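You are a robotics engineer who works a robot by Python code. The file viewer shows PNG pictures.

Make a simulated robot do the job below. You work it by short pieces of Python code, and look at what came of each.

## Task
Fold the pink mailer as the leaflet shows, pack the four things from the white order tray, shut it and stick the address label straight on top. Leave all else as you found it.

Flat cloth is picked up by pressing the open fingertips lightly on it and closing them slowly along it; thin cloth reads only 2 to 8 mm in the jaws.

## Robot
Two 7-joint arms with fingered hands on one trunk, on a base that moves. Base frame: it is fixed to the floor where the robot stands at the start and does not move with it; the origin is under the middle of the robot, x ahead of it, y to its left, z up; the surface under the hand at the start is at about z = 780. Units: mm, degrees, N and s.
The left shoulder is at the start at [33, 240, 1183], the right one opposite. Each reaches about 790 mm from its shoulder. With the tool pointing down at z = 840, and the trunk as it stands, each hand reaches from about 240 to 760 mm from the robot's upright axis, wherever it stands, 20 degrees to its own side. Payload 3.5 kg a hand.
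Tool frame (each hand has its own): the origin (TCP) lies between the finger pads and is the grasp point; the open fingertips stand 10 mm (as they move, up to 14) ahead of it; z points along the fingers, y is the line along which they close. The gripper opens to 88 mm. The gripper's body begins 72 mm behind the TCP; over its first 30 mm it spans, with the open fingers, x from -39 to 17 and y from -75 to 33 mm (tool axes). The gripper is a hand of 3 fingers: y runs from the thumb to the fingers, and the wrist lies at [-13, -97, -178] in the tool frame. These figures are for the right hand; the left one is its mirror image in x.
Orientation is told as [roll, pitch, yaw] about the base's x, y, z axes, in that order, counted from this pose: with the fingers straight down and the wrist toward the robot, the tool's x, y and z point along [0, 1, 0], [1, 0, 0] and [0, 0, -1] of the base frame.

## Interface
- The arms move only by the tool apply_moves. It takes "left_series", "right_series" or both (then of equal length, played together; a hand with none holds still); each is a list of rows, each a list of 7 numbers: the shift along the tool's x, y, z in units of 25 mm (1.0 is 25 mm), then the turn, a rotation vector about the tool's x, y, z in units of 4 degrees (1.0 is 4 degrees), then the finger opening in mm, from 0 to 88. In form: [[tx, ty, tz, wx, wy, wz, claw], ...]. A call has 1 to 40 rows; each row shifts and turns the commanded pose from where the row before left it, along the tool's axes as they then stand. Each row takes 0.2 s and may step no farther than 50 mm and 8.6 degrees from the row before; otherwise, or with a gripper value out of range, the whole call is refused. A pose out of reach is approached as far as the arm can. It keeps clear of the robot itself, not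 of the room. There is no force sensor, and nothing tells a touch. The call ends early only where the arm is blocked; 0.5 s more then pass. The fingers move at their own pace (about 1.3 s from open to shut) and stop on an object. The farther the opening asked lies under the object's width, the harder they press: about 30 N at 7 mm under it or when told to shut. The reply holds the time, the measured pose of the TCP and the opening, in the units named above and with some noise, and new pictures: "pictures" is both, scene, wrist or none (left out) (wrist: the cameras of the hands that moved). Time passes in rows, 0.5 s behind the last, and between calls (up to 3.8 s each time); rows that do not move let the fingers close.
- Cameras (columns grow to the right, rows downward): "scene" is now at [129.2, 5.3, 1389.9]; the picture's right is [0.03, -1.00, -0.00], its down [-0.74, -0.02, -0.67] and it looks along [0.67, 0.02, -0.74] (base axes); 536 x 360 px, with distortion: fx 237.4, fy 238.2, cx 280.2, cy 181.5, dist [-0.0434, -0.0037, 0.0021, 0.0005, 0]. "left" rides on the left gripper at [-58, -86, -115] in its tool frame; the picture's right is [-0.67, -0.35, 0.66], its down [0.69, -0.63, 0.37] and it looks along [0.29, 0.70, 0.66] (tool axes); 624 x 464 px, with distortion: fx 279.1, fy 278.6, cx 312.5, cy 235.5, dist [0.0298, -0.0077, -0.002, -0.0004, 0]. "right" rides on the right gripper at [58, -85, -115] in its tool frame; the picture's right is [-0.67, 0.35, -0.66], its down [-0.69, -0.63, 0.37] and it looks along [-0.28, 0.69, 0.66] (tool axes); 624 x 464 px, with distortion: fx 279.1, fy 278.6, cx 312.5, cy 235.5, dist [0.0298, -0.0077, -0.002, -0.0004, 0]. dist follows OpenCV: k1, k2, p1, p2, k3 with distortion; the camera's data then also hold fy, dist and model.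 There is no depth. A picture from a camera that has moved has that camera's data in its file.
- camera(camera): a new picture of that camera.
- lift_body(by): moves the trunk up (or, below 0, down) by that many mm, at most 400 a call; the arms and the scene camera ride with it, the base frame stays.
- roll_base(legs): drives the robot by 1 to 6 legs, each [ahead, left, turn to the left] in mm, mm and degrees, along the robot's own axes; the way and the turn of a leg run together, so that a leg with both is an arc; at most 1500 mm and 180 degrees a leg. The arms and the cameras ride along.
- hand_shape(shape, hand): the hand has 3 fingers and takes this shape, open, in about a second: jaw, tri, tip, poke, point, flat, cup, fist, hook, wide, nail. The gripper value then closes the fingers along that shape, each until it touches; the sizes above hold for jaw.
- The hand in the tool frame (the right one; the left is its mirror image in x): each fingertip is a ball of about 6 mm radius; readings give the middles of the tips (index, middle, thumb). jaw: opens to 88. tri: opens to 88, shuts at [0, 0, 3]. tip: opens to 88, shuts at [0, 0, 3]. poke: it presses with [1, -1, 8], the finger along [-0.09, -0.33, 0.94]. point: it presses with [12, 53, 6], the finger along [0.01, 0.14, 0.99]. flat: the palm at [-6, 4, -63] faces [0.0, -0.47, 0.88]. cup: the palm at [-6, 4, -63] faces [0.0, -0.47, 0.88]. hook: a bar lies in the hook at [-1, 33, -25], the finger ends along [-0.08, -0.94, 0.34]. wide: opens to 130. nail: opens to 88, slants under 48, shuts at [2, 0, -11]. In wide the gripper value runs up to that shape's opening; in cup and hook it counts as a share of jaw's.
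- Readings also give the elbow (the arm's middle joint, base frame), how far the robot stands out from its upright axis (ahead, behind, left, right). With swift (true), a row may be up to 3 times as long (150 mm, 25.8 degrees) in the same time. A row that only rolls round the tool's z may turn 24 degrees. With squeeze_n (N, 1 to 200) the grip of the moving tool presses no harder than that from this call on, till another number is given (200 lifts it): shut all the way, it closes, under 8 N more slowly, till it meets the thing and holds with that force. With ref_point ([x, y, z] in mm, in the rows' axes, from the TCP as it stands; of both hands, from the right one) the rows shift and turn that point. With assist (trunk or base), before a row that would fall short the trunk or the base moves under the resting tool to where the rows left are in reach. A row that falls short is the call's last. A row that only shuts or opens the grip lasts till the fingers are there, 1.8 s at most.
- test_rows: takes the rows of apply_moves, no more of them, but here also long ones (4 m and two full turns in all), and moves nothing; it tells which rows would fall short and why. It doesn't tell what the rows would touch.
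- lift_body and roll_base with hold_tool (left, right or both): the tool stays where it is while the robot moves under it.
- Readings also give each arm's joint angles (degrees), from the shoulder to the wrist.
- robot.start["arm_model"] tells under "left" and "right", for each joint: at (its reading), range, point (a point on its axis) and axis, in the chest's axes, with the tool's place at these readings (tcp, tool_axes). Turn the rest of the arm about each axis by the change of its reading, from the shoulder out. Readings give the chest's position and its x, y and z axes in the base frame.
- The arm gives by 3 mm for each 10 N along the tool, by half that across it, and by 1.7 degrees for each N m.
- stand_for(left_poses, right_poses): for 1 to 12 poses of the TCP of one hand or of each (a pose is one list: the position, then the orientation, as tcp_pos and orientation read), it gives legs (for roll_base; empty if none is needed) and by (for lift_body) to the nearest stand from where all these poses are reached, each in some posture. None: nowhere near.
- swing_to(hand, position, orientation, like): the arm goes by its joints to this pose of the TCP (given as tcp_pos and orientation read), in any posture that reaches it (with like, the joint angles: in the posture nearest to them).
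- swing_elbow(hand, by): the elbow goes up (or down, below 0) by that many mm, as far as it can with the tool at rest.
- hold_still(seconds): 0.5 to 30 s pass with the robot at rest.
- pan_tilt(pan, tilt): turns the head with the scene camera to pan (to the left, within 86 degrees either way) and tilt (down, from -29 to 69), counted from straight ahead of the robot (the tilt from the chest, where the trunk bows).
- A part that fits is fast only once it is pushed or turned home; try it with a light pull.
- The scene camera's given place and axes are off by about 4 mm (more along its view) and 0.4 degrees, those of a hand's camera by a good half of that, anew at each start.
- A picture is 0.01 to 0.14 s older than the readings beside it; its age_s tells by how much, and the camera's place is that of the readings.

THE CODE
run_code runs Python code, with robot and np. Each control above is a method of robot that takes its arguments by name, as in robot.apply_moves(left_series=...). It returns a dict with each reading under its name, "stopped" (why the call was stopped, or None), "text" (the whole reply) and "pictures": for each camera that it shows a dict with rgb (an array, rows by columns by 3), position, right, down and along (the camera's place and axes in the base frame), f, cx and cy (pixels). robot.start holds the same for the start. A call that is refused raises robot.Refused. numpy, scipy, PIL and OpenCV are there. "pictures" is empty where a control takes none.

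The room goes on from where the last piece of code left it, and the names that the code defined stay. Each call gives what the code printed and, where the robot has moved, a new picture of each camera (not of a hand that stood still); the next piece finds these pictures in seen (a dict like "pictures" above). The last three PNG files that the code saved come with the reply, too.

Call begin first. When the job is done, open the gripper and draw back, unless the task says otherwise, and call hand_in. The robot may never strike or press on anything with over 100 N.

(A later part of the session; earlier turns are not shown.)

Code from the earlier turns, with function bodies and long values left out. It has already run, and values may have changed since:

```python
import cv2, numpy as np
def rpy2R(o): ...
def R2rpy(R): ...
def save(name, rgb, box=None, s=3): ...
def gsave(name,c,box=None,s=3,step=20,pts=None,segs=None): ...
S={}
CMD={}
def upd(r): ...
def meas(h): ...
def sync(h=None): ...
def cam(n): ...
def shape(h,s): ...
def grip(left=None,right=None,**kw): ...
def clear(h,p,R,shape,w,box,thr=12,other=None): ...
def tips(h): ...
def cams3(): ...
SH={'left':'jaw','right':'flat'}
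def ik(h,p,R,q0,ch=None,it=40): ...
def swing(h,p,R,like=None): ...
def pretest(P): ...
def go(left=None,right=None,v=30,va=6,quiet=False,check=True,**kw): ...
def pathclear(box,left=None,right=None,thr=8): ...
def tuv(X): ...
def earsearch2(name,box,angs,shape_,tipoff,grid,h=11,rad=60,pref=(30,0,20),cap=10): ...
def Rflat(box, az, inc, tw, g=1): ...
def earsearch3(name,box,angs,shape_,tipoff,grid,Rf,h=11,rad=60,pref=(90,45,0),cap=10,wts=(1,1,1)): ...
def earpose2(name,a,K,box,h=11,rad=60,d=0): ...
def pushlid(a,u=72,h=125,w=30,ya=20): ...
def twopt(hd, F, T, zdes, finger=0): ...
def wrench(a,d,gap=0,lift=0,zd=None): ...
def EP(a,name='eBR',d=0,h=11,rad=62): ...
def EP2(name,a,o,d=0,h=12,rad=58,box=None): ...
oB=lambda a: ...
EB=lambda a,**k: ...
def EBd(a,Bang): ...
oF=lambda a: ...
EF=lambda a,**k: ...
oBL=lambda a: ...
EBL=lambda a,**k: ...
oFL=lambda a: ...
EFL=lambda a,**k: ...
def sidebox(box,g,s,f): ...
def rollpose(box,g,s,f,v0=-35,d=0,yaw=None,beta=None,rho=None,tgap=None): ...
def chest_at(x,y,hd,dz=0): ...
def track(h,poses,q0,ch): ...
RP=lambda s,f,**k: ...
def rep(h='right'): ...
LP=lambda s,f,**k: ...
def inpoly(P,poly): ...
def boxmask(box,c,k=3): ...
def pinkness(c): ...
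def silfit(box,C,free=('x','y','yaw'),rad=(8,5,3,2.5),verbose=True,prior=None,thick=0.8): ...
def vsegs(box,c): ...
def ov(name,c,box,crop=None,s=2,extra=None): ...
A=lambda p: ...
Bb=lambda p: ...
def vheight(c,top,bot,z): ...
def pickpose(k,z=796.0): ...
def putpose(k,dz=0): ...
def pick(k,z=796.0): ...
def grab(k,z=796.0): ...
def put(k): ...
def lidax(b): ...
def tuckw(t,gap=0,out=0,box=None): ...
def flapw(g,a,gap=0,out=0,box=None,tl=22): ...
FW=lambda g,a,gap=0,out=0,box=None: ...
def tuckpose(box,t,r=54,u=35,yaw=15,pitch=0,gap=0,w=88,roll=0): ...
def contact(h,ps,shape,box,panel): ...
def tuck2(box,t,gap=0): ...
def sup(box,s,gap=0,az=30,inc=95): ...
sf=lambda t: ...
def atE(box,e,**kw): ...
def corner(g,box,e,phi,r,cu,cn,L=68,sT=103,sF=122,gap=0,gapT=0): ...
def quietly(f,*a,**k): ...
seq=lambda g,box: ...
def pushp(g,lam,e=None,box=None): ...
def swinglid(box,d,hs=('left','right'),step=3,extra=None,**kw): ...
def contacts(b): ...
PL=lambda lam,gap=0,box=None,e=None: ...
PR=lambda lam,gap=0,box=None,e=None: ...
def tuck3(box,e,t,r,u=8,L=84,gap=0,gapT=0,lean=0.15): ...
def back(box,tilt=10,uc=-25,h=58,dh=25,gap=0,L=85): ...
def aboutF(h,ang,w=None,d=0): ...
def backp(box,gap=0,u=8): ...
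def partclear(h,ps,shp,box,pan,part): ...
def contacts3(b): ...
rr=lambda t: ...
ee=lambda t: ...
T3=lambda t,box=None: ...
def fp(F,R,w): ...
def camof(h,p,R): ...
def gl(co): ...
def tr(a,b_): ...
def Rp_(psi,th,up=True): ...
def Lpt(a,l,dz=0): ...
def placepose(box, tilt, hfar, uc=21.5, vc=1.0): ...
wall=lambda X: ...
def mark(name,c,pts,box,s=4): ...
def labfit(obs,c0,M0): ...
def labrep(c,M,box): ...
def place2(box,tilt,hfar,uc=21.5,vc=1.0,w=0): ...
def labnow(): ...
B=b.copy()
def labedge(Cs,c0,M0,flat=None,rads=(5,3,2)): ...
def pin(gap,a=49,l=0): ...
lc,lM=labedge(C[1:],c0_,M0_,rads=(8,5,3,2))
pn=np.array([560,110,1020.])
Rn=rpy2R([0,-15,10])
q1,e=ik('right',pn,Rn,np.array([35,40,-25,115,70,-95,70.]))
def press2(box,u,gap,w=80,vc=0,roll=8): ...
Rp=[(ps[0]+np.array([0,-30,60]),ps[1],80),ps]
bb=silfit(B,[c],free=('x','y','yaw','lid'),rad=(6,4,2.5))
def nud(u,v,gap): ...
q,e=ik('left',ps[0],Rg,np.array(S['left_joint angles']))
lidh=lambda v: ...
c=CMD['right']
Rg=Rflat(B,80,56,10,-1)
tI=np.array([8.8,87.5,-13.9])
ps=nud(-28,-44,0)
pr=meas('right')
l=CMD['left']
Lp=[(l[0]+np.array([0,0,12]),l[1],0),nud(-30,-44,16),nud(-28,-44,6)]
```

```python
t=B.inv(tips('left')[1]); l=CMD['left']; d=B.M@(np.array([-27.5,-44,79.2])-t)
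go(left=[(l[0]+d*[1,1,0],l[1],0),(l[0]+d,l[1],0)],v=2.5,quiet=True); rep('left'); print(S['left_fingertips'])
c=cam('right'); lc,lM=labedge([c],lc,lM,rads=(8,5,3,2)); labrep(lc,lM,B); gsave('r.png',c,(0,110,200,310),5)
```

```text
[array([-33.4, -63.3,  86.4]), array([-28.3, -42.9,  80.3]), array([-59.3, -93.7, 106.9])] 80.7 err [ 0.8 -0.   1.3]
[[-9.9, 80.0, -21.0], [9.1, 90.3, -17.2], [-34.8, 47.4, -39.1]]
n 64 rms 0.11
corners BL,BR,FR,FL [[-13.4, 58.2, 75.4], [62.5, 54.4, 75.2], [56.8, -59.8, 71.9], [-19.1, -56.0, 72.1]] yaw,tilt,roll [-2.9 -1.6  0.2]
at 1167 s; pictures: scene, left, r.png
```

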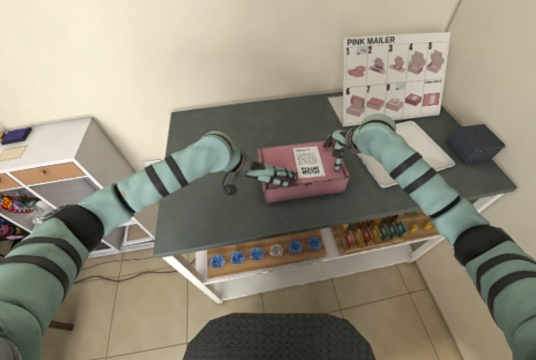

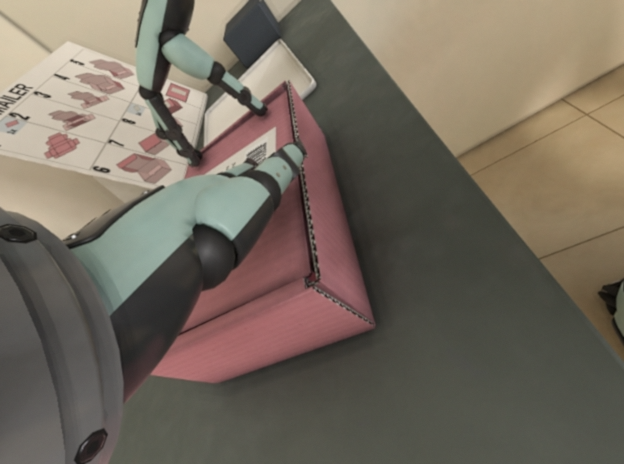

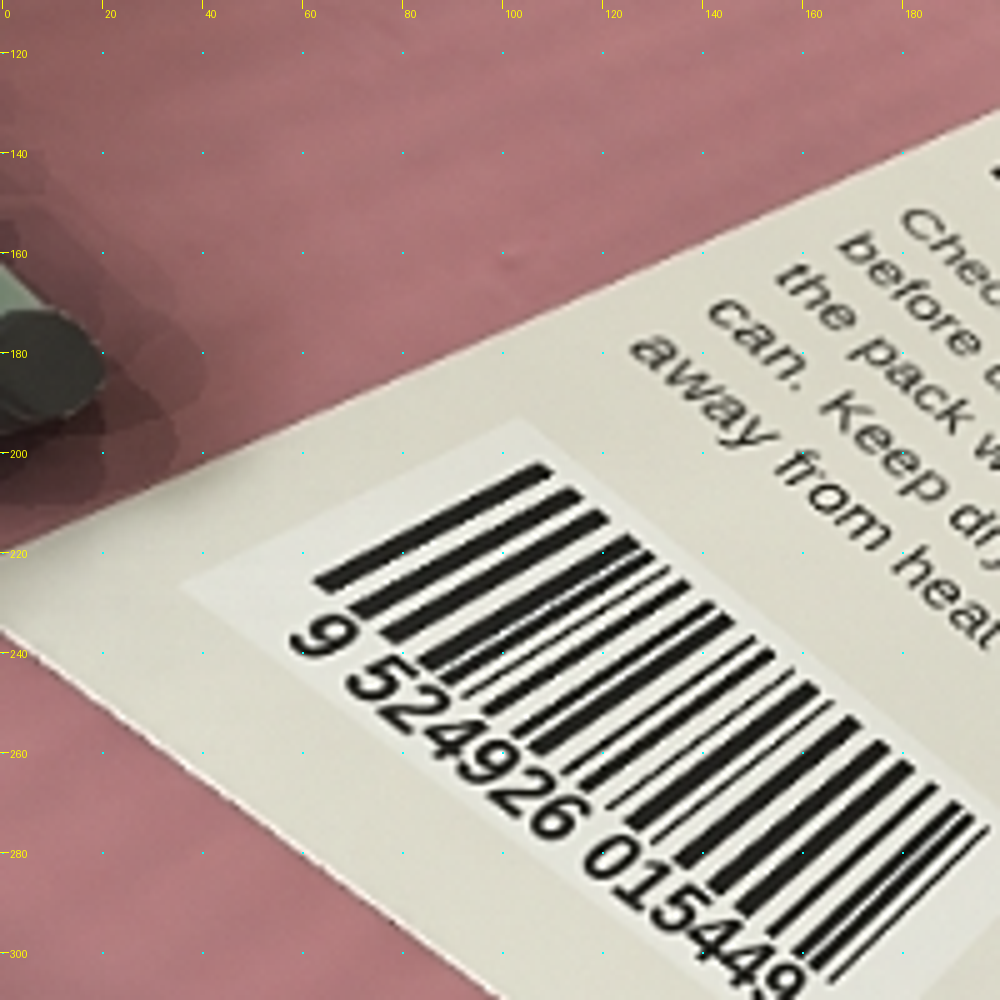

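```python
l=CMD['left']
go(left=[(l[0]+B.M@np.array([0,0,-1.2]),l[1],0),(l[0]+B.M@np.array([11,0,-1.2]),l[1],0)],v=1.5,quiet=True); rep('left'); print(S['left_fingertips'])
c=cam('right'); lc,lM=labedge([c],lc,lM,rads=(12,8,5,3,2)); labrep(lc,lM,B); gsave('r.png',c,(0,110,200,310),5)
```

```text
[array([-23.1, -63.8,  83.9]), array([-18.8, -43.1,  78. ]), array([-49.1, -94.1, 104.4])] 80.7 err [ 0.2 -0.5 -0.3]
[[-9.9, 80.0, -21.0], [9.5, 89.6, -17.5], [-34.8, 47.4, -39.1]]
n 62 rms 0.10
corners BL,BR,FR,FL [[-12.5, 58.5, 75.4], [63.4, 56.1, 75.2], [59.7, -58.2, 72.0], [-16.2, -55.7, 72.2]] yaw,tilt,roll [-1.9 -1.6  0.1]
at 1169 s; pictures: scene, left, r.png
```

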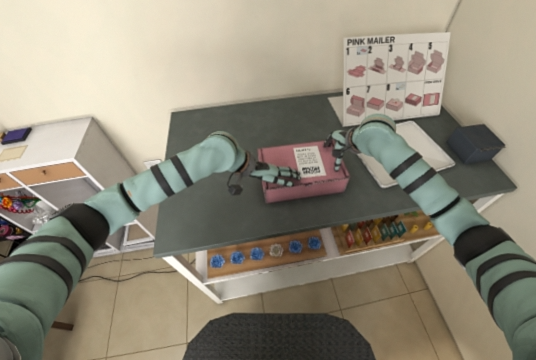

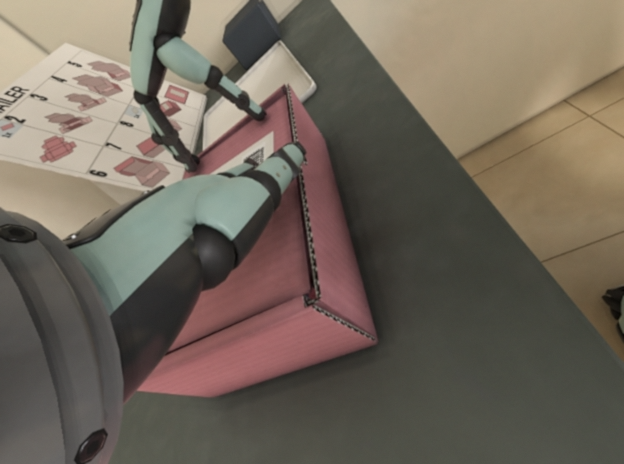

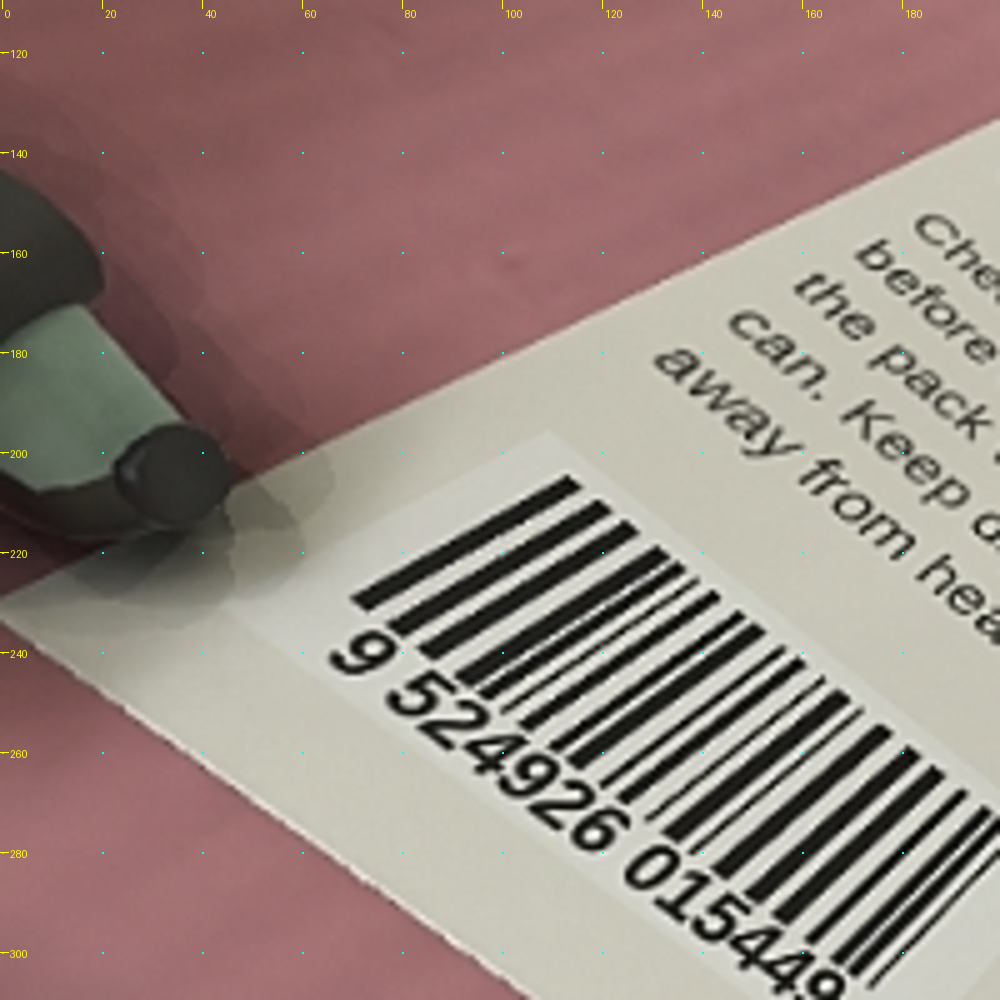

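```python
l=CMD['left']
go(left=[(l[0]+B.M@np.array([4.5,0,0]),l[1],0)],v=1.2,quiet=True); rep('left')
c=cam('right'); lc,lM=labedge([c],lc,lM,rads=(12,8,5,3,2)); labrep(lc,lM,B)
bb=silfit(B,[c],free=('x','y','yaw'),rad=(6,4,2.5))
```

```text
[array([-17.9, -63. ,  84. ]), array([-12.4, -42.8,  78.1]), array([-43.8, -93.3, 104.5])] 80.7 err [ 0.9  0.2 -0.2]
n 62 rms 0.09
corners BL,BR,FR,FL [[-11.0, 58.1, 75.4], [65.0, 58.0, 75.4], [64.9, -56.3, 72.2], [-11.1, -56.3, 72.3]] yaw,tilt,roll [-0.1 -1.6  0. ]
sil {'x': 633.7, 'y': 320.6, 'yaw': 4.8} n 110 inl 54
at 1170 s; pictures: scene, left
```

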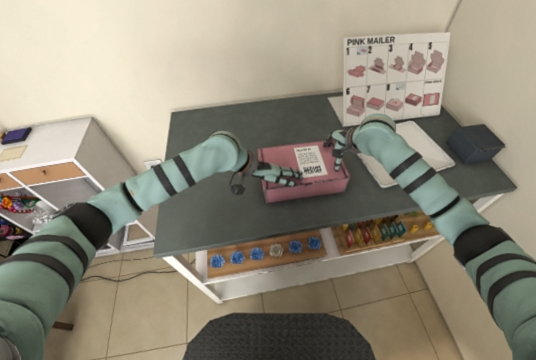

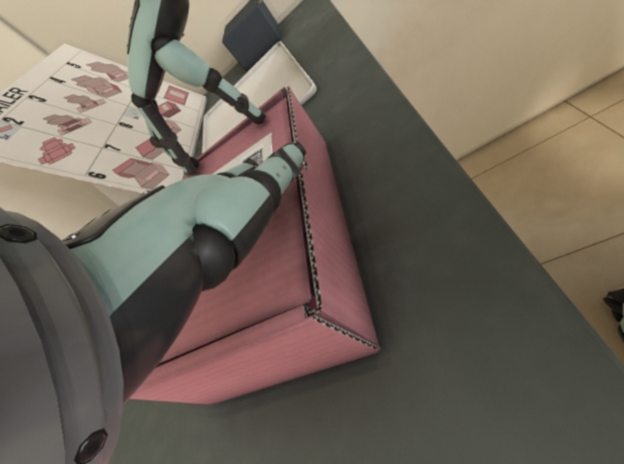

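```python
l=CMD['left']; r=CMD['right']
go(left=[(l[0]+B.M@np.array([-4,0,2]),l[1],0),(l[0]+B.M@np.array([-8,0,15]),l[1],0)],v=2.5,quiet=True)
l=CMD['left']
go(left=[(l[0]+B.M@np.array([-20,20,20]),l[1],0),(np.array([650,440,940.]),rpy2R([-17,-2,-63]),0)],right=[(r[0]+np.array([0,0,15]),r[1],80),(r[0]+B.M@np.array([10,10,95]),r[1],80)],v=10,va=4)
C=cams3()
for k in (1,2):
    bb=silfit(B.copy(lid=92),[C[k]],free=('x','y','yaw'),rad=(6,4,2.5)); labrep(*labedge([C[k]],lc,lM,rads=(8,5,3,2)),bb)
```

```text
left p [649.7 439.5 940.8] rpy [-17.4  -2.1 -63.3] w 80.7 err [-0.3 -0.5  0.8] dang 0.5 q [ 66  33 -45  65 113 -76   2] elb [ 433  738 1089]
right p [651.7 218.3 960.1] rpy [ 7.7 -1.9  4.1] w 79.6 err [ 1.8 -0.4  1.8] dang 0.3 q [ 52  36 -27  89  69 -88  55] elb [ 302   52 1040]
sil {'x': 634.5, 'y': 320.1, 'yaw': 2.9} n 288 inl 247
n 64 rms 0.05
corners BL,BR,FR,FL [[-9.8, 60.0, 75.0], [66.2, 59.8, 75.3], [65.9, -54.5, 71.9], [-10.1, -54.3, 71.6]] yaw,tilt,roll [-0.2 -1.7 -0.2]
sil {'x': 632.6, 'y': 318.1, 'yaw': 2.5} n 196 inl 181
n 64 rms 0.08
corners BL,BR,FR,FL [[-12.3, 61.5, 74.4], [63.7, 61.6, 74.3], [64.0, -52.7, 71.1], [-12.0, -52.9, 71.2]] yaw,tilt,roll [ 0.1 -1.6  0.1]
at 1176 s; pictures: scene, right, left
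```

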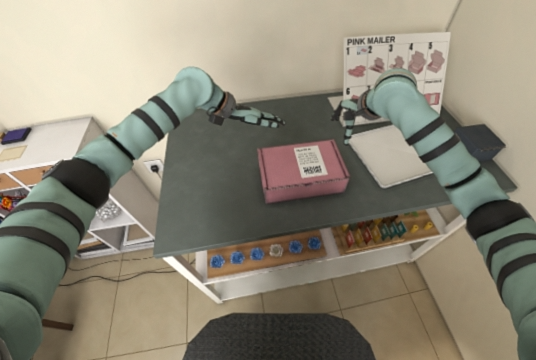

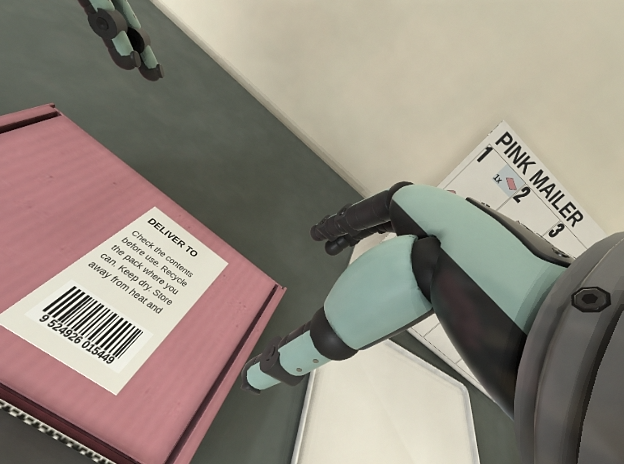

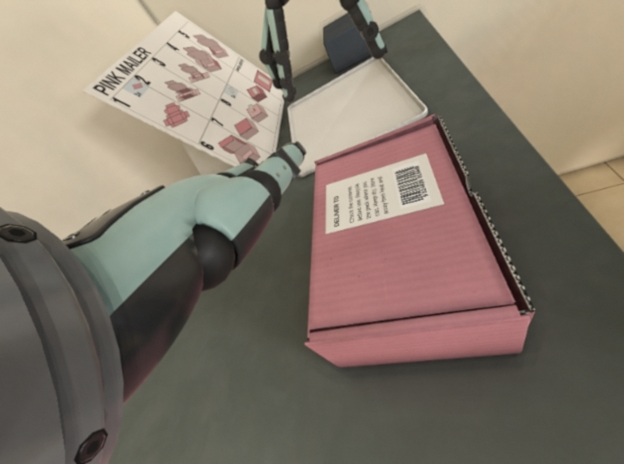

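```python
B=B.copy(lid=92.2); B.x,B.y,B.yaw=633.8,319.0,2.7
l=CMD['left']; go(left=[(np.array([640,480,960.]),l[1],0)],v=15,quiet=True)
sync('right'); CMD['right'][2]=80
ps=press2(B,27,25,w=30,vc=2,roll=3)
pathclear(B,right=[ps],thr=15)
go(right=[ps],v=15,va=4,quiet=True)
sync('right'); CMD['right'][2]=30
go(right=[press2(B,27,4,w=30,vc=2,roll=3)],v=6,quiet=True); rep('right')
sync('right'); CMD['right'][2]=30
go(right=[press2(B,27,-5,w=30,vc=2,roll=3)],v=1.5,quiet=True); upd(robot.hold_still(seconds=1.5)); rep('right')
c=cam('right'); lc,lM=labedge([c],lc,lM,rads=(8,5,3,2)); labrep(lc,lM,B)
```

```text
clear: {}
[array([22.3, 23.4, 83.2]), array([35.8, 25. , 82.7]), array([ 28.8, -18.9,  83.5])] 30.2 err [ 2.1  0.5 -1. ]
[array([20.2, 22.9, 82.1]), array([33.3, 23.3, 81.4]), array([ 26.8, -19.8,  81.8])] 31.0 err [ 0.2 -0.4  6.4]
n 45 rms 0.08
corners BL,BR,FR,FL [[-11.0, 59.6, 74.5], [65.0, 59.5, 74.6], [64.8, -54.8, 71.6], [-11.2, -54.7, 71.5]] yaw,tilt,roll [-0.1 -1.5 -0.1]
at 1183 s; pictures: scene, right, left
```

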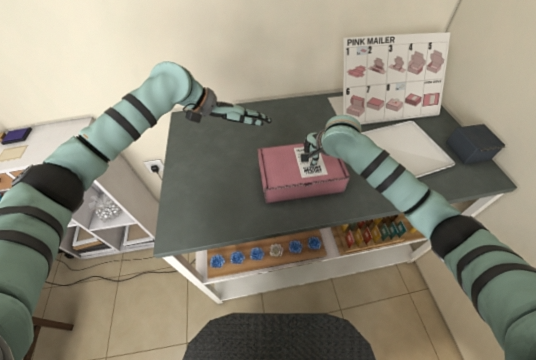

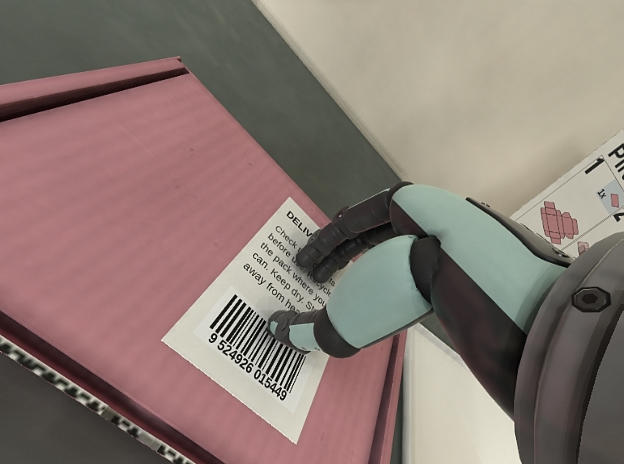

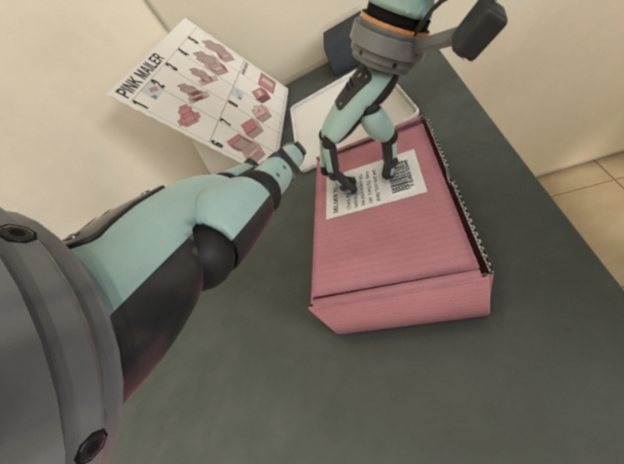

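```python
def dab(u,w):
    c=CMD['right']
    go(right=[(c[0]+np.array([0,0,18]),c[1],c[2])],v=5,quiet=True)
    go(right=[press2(B,u,13,w=w,vc=2,roll=3)],v=10,quiet=True)
    if abs(S['right_width']-w)>3: grip(right=w)
    sync('right'); CMD['right'][2]=w
    go(right=[press2(B,u,3,w=w,vc=2,roll=3)],v=6,quiet=True)
    go(right=[press2(B,u,-3.8,w=w,vc=2,roll=3)],v=2,quiet=True); upd(robot.hold_still(seconds=1.0)); rep('right')
for u,w in ((2,30),(52,30),(52,80),(27,80),(2,80)): dab(u,w)
c=CMD['right']
go(right=[(c[0]+np.array([0,0,18]),c[1],80)],v=5,quiet=True)
go(right=[press2(B,100,95,w=80)],v=15)
C=cams3()
for k in (1,2):
    bb=silfit(B,[C[k]],free=('x','y','yaw'),rad=(6,4,2.5)); labrep(*labedge([C[k]],lc,lM,rads=(8,5,3,2)),bb)
```

```text
[array([-5.2, 23.6, 81.9]), array([ 8.3, 22.8, 81.2]), array([  2.2, -19.3,  81. ])] 28.6 err [-0.1  0.4  5. ]
[array([44.6, 24.6, 81.6]), array([58.2, 24.1, 81.8]), array([ 50.8, -18.7,  81.3])] 30.2 err [-0.5  1.3  4.7]
[array([44.3, 48.1, 82. ]), array([57.7, 47.9, 81.7]), array([ 52.6, -44.8,  79.8])] 80.8 err [-0.4 -0.7  4.2]
[array([20.5, 47.4, 83. ]), array([34.4, 48. , 82. ]), array([ 27.9, -44.3,  80.6])] 80.3 err [ 0.2 -0.1  5. ]
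[array([-5.1, 47.4, 83. ]), array([ 8.8, 48.3, 82.4]), array([  2.3, -44.6,  79.7])] 80.8 err [ 0.2 -0.4  4.4]
right p [638.3 217.5 957.6] rpy [ 8.2 -1.9  4. ] w 80.9 err [-0.6 -2.4 -2.3] dang 0.4 q [ 50  37 -25  92  69 -90  56] elb [ 294   48 1032]
sil {'x': 634.5, 'y': 320.9, 'yaw': 2.9} n 290 inl 233
n 64 rms 0.09
corners BL,BR,FR,FL [[-9.6, 59.9, 75.0], [66.4, 59.6, 75.3], [65.9, -54.7, 72.0], [-10.1, -54.4, 71.7]] yaw,tilt,roll [-0.2 -1.7 -0.2]
sil {'x': 633.9, 'y': 319.5, 'yaw': 2.9} n 180 inl 168
n 64 rms 0.07
corners BL,BR,FR,FL [[-12.0, 60.4, 75.3], [64.0, 60.1, 75.0], [63.6, -54.3, 71.8], [-12.4, -54.0, 72.1]] yaw,tilt,roll [-0.2 -1.6  0.2]
at 1214 s; pictures: scene, right
```

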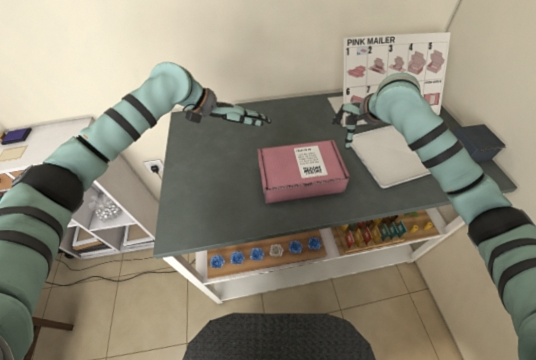

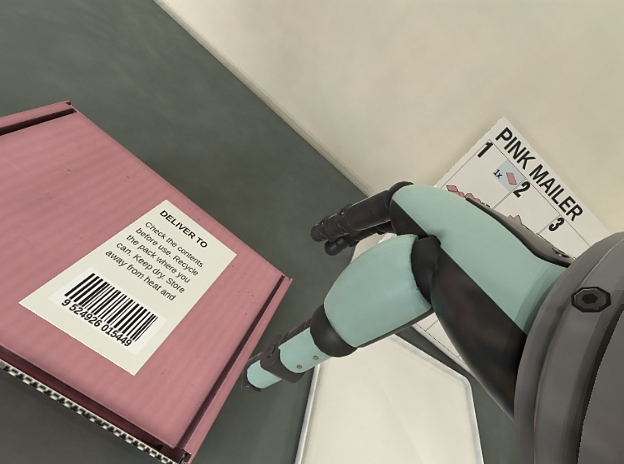

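```python
sync('right'); CMD['right'][2]=80
go(right=[press2(B,92,10)],v=15,quiet=True); sync('right'); CMD['right'][2]=80
go(right=[press2(B,92,-2)],v=3,quiet=True); rep('right')
sync('left'); CMD['left'][2]=0; tI=np.array([9.5,89.6,-17.5])
Lp=[nud(-40,0,45),nud(-21,0,7)]; pathclear(B,left=Lp,thr=10)
go(left=Lp,v=14,va=4,quiet=True)
t=B.inv(tips('left')[1]); l=CMD['left']; d=B.M@(np.array([-21,0,79.0])-t)
go(left=[(l[0]+d*[1,1,0],l[1],0),(l[0]+d,l[1],0)],v=2.5,quiet=True); rep('left')
c=cam('right'); lc,lM=labedge([c],lc,lM,rads=(8,5,3,2)); labrep(lc,lM,B)
l=CMD['left']
go(left=[(l[0]+B.M@np.array([12,0,0]),l[1],0)],v=1.5,quiet=True); rep('left')
c2=cam('right'); lc,lM=labedge([c2],lc,lM,rads=(10,5,3,2)); labrep(lc,lM,B)
gsave('a.png',c,(20,80,260,280),4); gsave('b.png',c2,(20,80,260,280),4)
```

```text
[array([86.2, 45. , 83.2]), array([99.6, 45.1, 82.8]), array([ 92.6, -46.7,  80.9])] 80.8 err [ 0.9 -1.1  3.9]
clear: {('left', 'lid'): (('mid', 7.8), '12/12')}
[array([-25.1, -19.7,  86.9]), array([-21. ,   0.3,  79.3]), array([-51. , -49.9, 107.5])] 80.7 err [ 0.2  0.3 -2.1]
n 64 rms 0.07
corners BL,BR,FR,FL [[-11.2, 59.1, 75.6], [64.8, 59.2, 75.6], [64.9, -55.2, 72.3], [-11.1, -55.2, 72.3]] yaw,tilt,roll [ 0.1 -1.7  0.1]
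[array([-14.4, -20.4,  88.6]), array([-10.3,  -0.4,  81. ]), array([-40.3, -50.6, 109.2])] 80.7 err [-1.1 -0.3 -0.4]
n 60 rms 0.09
corners BL,BR,FR,FL [[-11.2, 59.2, 75.7], [64.8, 59.3, 75.5], [65.0, -55.1, 72.1], [-11.0, -55.2, 72.4]] yaw,tilt,roll [ 0.1 -1.7  0.2]
at 1222 s; pictures: scene, right, left, a.png, b.png
```

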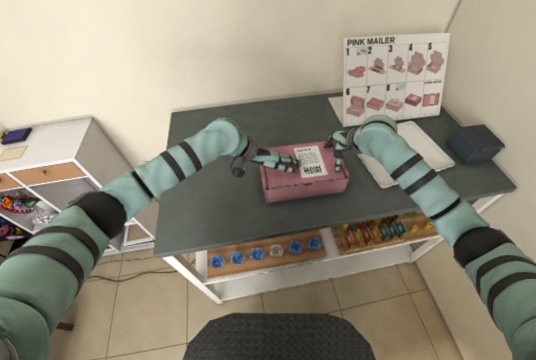

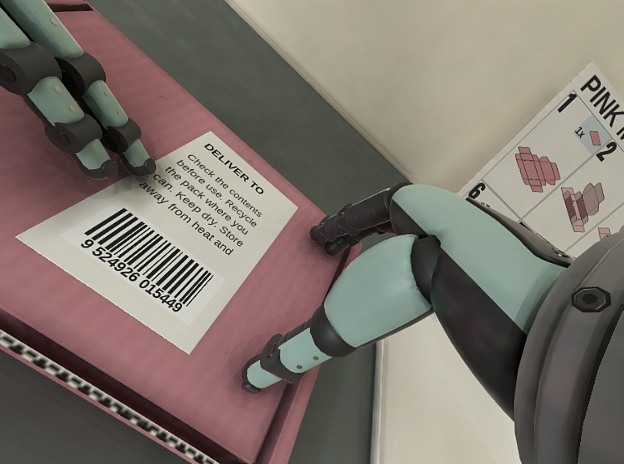

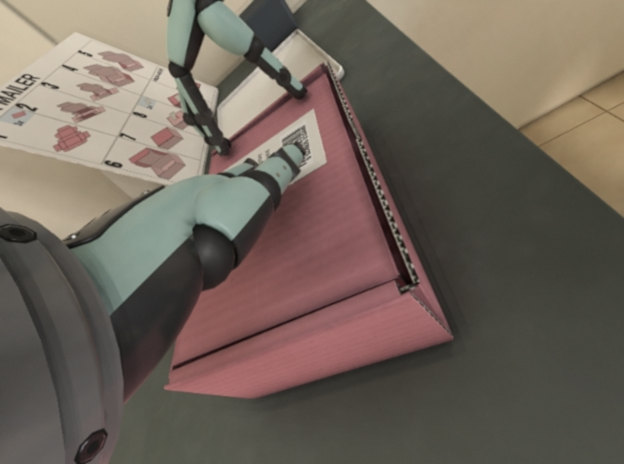

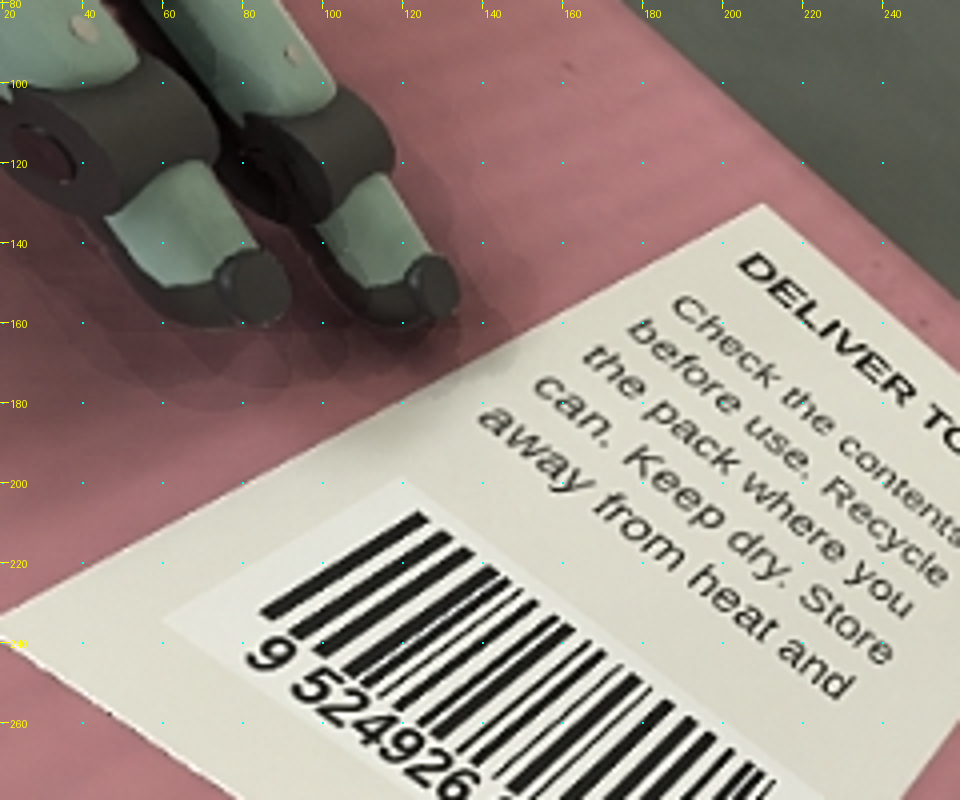

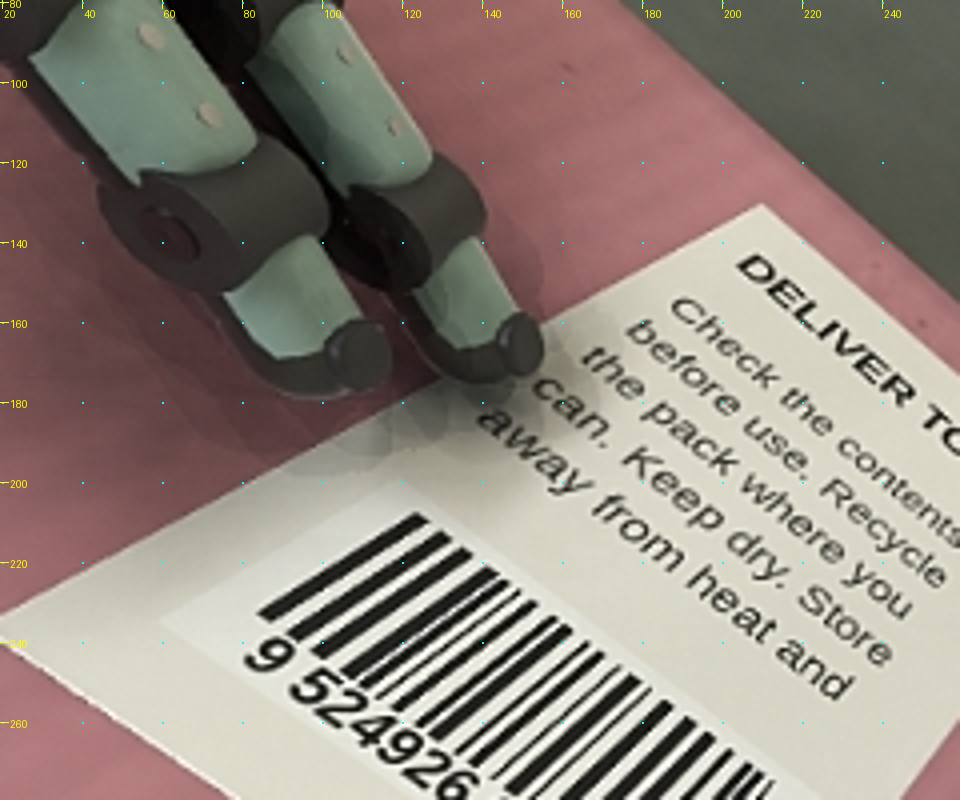

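```python
l=CMD['left']
go(left=[(l[0]+B.M@np.array([-11,0,1]),l[1],0),(l[0]+B.M@np.array([-11,0,-3.5]),l[1],0)],v=2.5,quiet=True); rep('left'); print(S['left_fingertips'])
c=cam('right'); lc,lM=labedge([c],lc,lM,rads=(8,5,3,2)); labrep(lc,lM,B)
l=CMD['left']
go(left=[(l[0]+B.M@np.array([14,0,0]),l[1],0)],v=1.5,quiet=True); rep('left'); print(S['left_fingertips'])
c2=cam('right'); lc,lM=labedge([c2],lc,lM,rads=(10,5,3,2)); labrep(lc,lM,B)
gsave('a.png',c,(20,80,260,280),4); gsave('b.png',c2,(20,80,260,280),4)
```

```text
[array([-26. , -20.7,  84.3]), array([-21.2,  -0.5,  78.4]), array([-52. , -51. , 104.7])] 80.7 err [-1.6 -0.7 -1.5]
[[-9.9, 80.0, -21.0], [8.9, 89.9, -17.4], [-34.8, 47.4, -39.1]]
n 64 rms 0.09
corners BL,BR,FR,FL [[-11.2, 59.1, 75.7], [64.8, 59.2, 75.6], [64.9, -55.2, 72.2], [-11.1, -55.3, 72.3]] yaw,tilt,roll [ 0.1 -1.7  0.1]
[array([-11.5, -18.8,  85.6]), array([-6.8,  1.8, 78.2]), array([-37.5, -49.2, 105.8])] 80.7 err [-1.   1.3 -0.6]
[[-9.9, 80.0, -21.0], [9.5, 89.9, -15.9], [-34.8, 47.4, -39.1]]
n 59 rms 0.07
corners BL,BR,FR,FL [[-11.2, 59.1, 75.6], [64.8, 59.2, 75.7], [65.0, -55.1, 72.3], [-11.0, -55.2, 72.2]] yaw,tilt,roll [ 0.1 -1.7 -0.1]
at 1226 s; pictures: scene, left, a.png, b.png
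```

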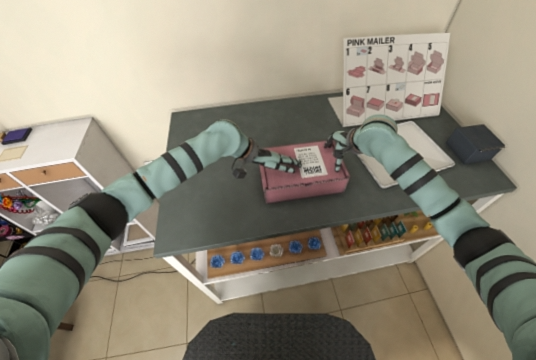

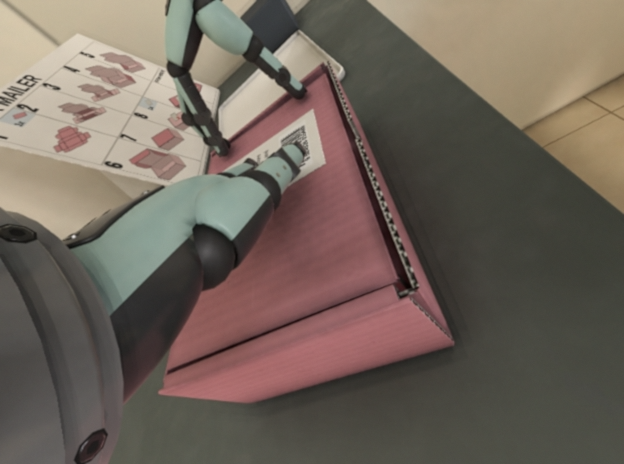

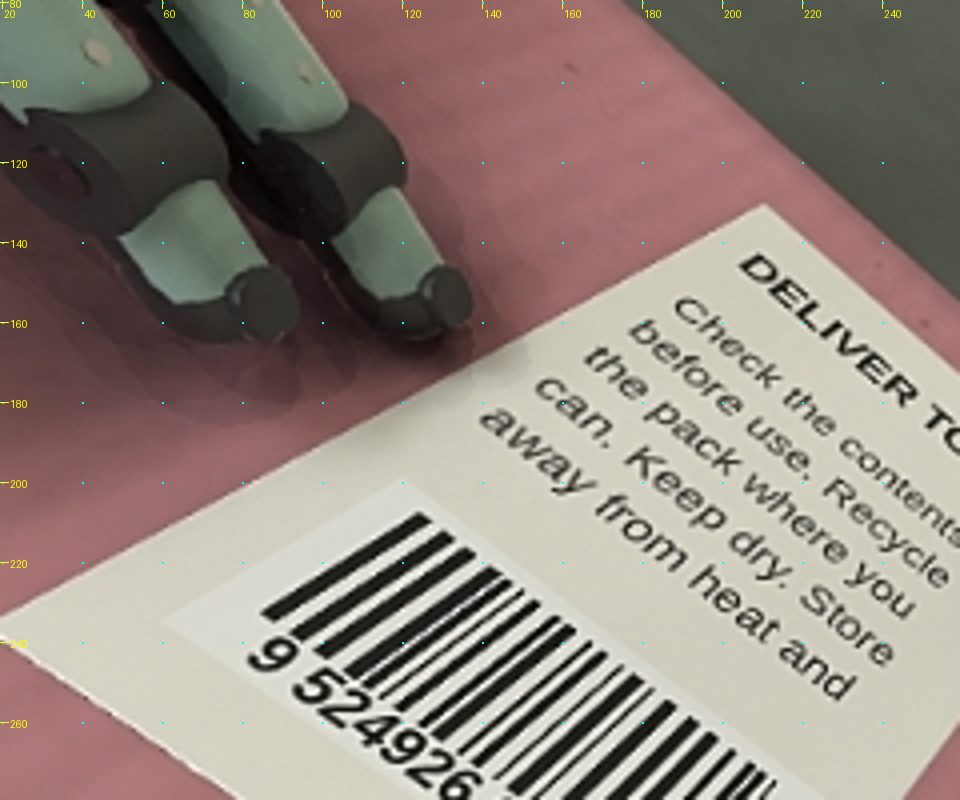

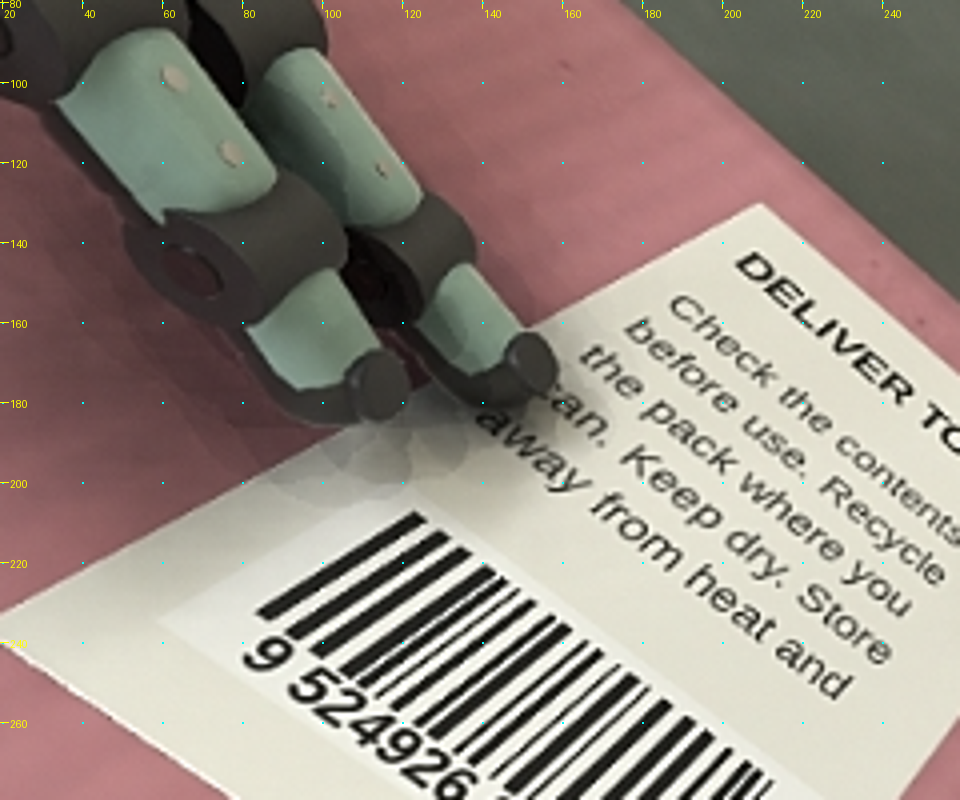

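```python
l=CMD['left']; r=CMD['right']
go(left=[(l[0]+np.array([0,0,20]),l[1],0)],v=4,quiet=True)
go(right=[(r[0]+np.array([0,0,20]),r[1],80)],v=4,quiet=True)
l=CMD['left']; r=CMD['right']
Lp=[(l[0]+np.array([0,30,50]),l[1],0),(np.array([560,560,1020.]),rpy2R([-22,0,-55]),0)]
Rp=[(r[0]+np.array([0,-10,60]),r[1],88),(np.array([570,120,1030.]),rpy2R([12,-5,25]),88)]
pathclear(B,left=Lp,right=Rp,thr=15)
go(left=Lp,right=Rp,v=20,va=5)
shape('left','jaw'); SH['left']='jaw'; sync('left'); CMD['left'][2]=88
grip(left=88,right=88)
upd(robot.hold_still(seconds=15))
C=cams3()
b=silfit(B,C,free=('x','y','yaw','lid','B','F'),rad=(6,4,2.5)); print('e',180-b.a['B']-b.a['lid'])
labrep(*labedge(C[1:],lc,lM,rads=(6,4,2)),b)
print('dispenser corners now/pred'); mark('d.png',C[0],[[626.3,-258.9,852.7],[633.9,-372.6,853.9],[740.4,-364.9,854.7],[625.4,-257.8,782.3],[565,72,797],[790,115,797],[850,-165,797],[620,-215,797]],(230,20,536,240),4)
save('l.png',C[1]['rgb'],(230,60,480,300),4); save('r.png',C[2]['rgb'],None,1.5)
```

```text
clear: {}
left p [ 559.7  560.3 1018.9] rpy [-21.7   0.  -55. ] w 80.7 err [-0.3  0.3 -1.1] dang 0.3 q [ 56  64 -39 102 123 -77  22] elb [ 365  882 1128]
right p [ 568.2  119.1 1030.3] rpy [12.  -5.  24.9] w 86.4 err [-1.8 -0.9  0.3] dang 0.1 q [ 42  54 -10  96 106 -93  26] elb [ 235  -28 1068]
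sil {'x': 631.9, 'y': 322.4, 'yaw': 2.8, 'lid': 92.2, 'B': 88.7, 'F': 92.3} n 905 inl 715
e -0.8616210248337666
n 126 rms 0.51
corners BL,BR,FR,FL [[-7.9, 61.4, 73.8], [68.1, 61.4, 74.2], [68.1, -53.0, 70.4], [-7.9, -53.0, 69.9]] yaw,tilt,roll [ 0.  -1.9 -0.4]
dispenser corners now/pred
at 1248 s; pictures: scene, right, left, d.png, l.png, r.png
```

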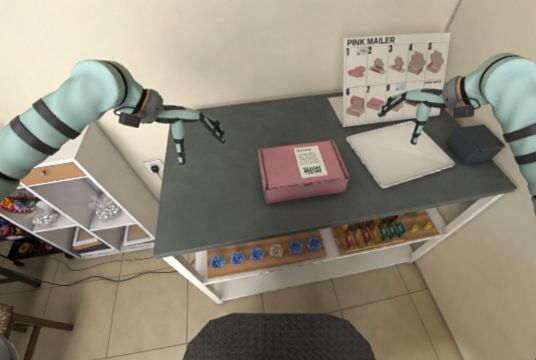

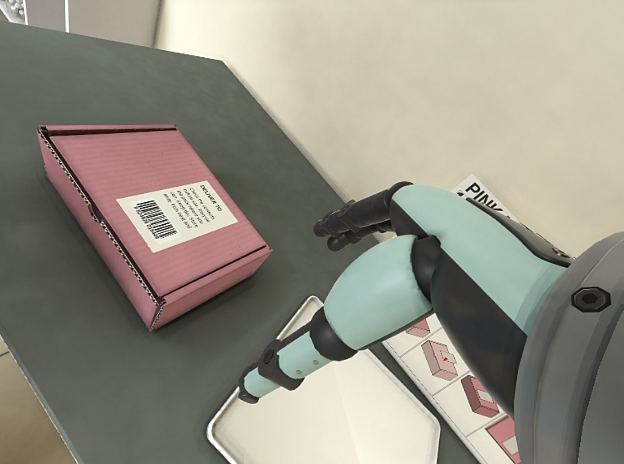

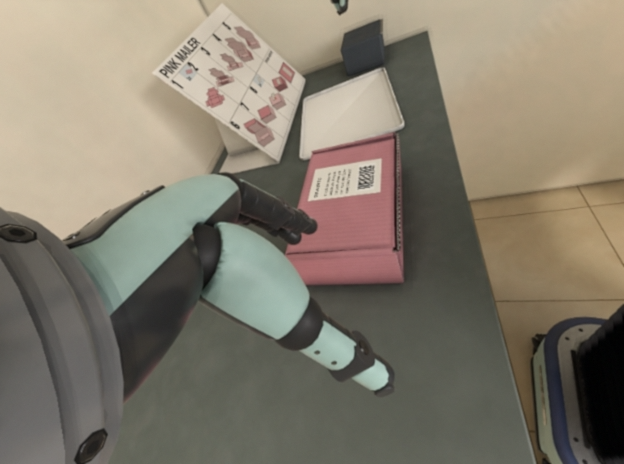

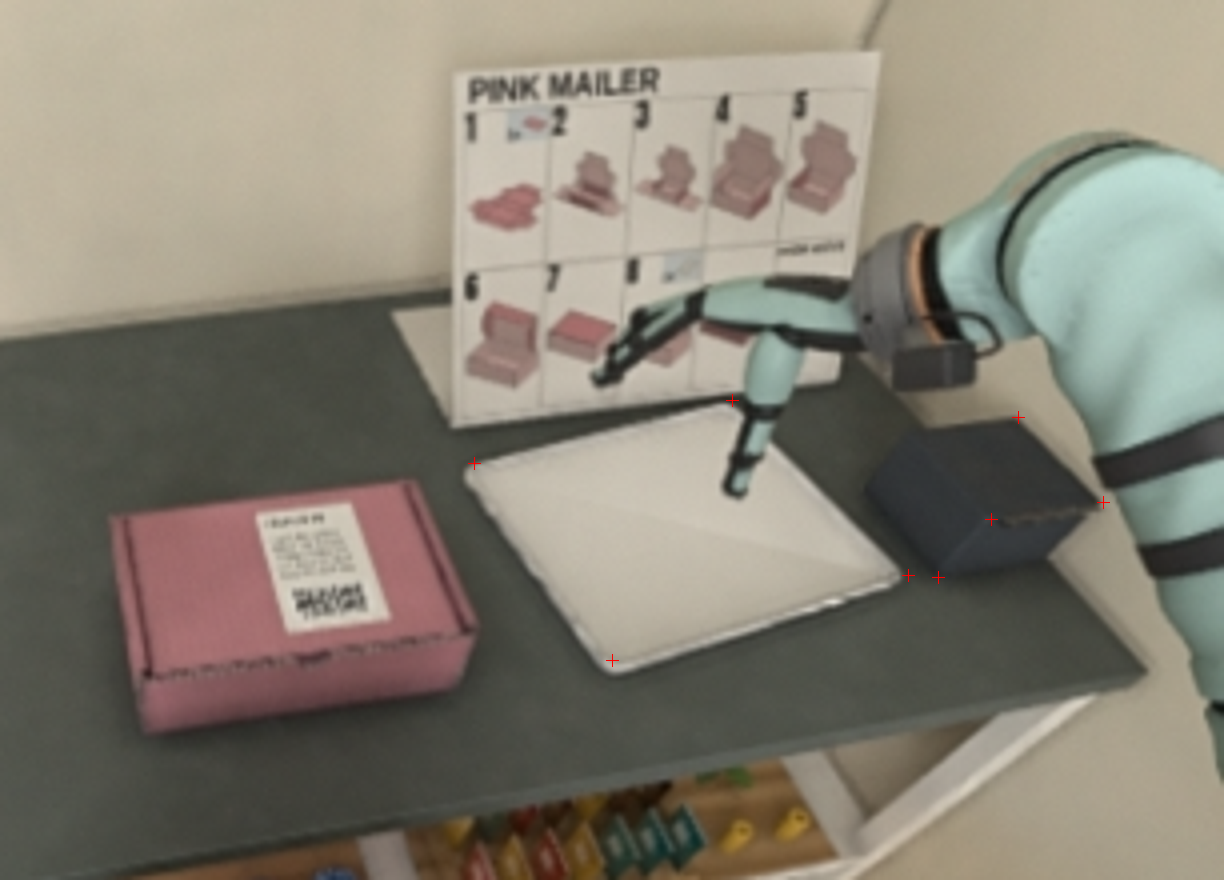

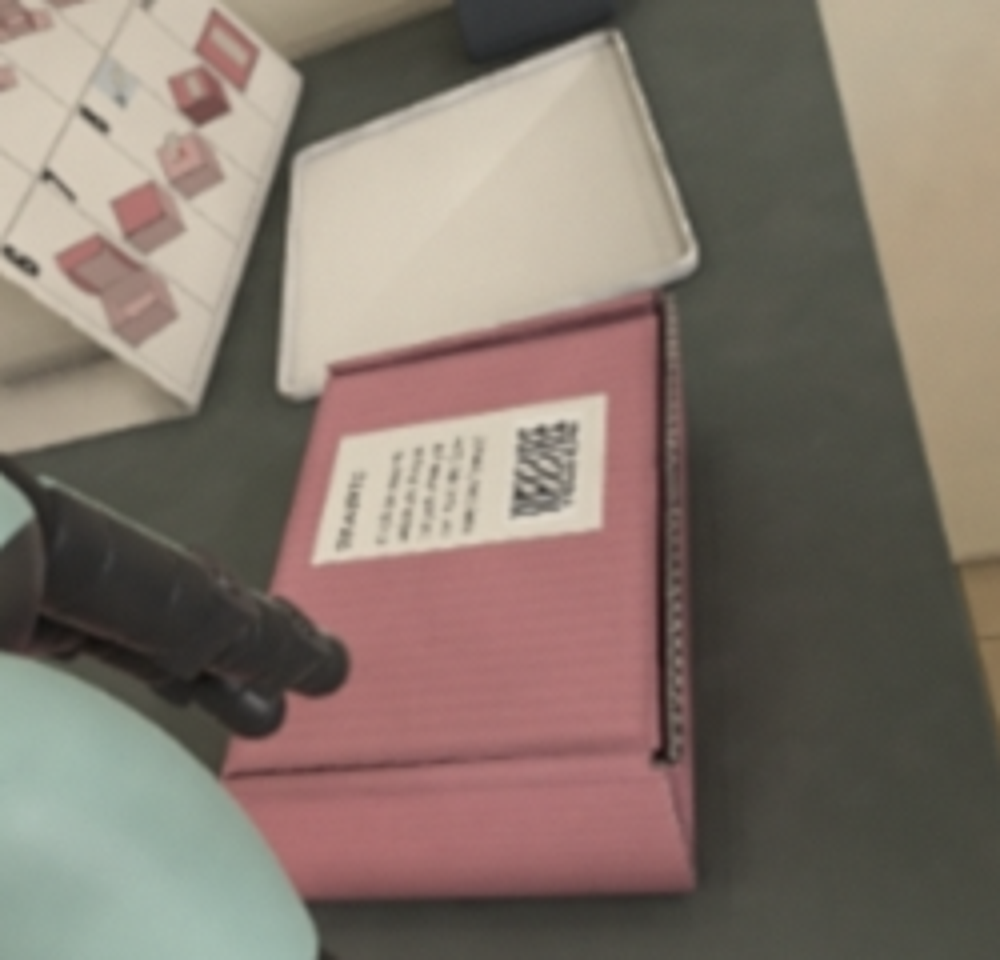

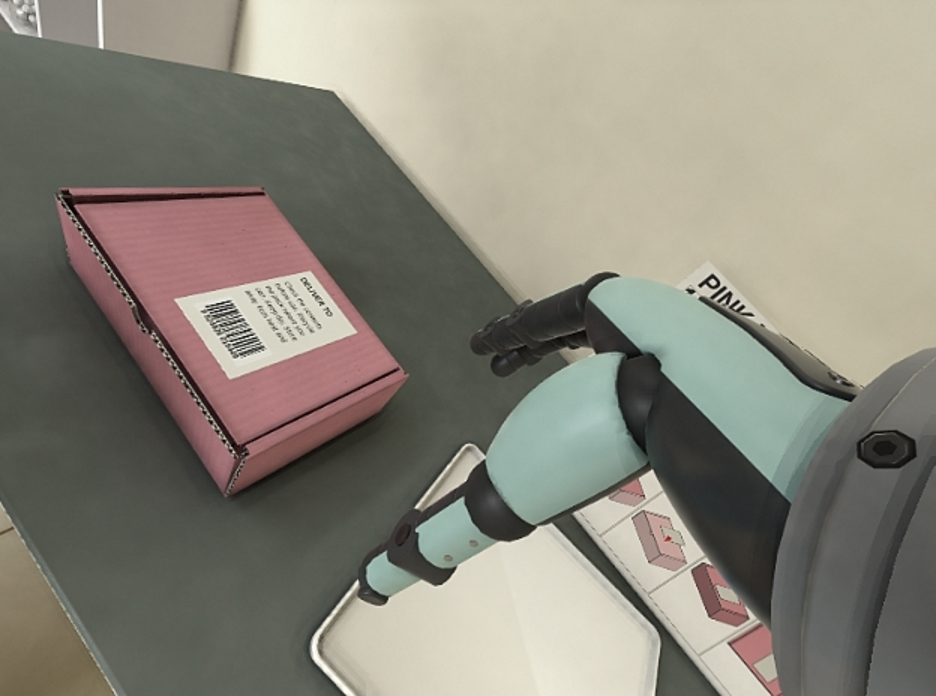

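Request:
hand_in()

```text
Handed in.
```

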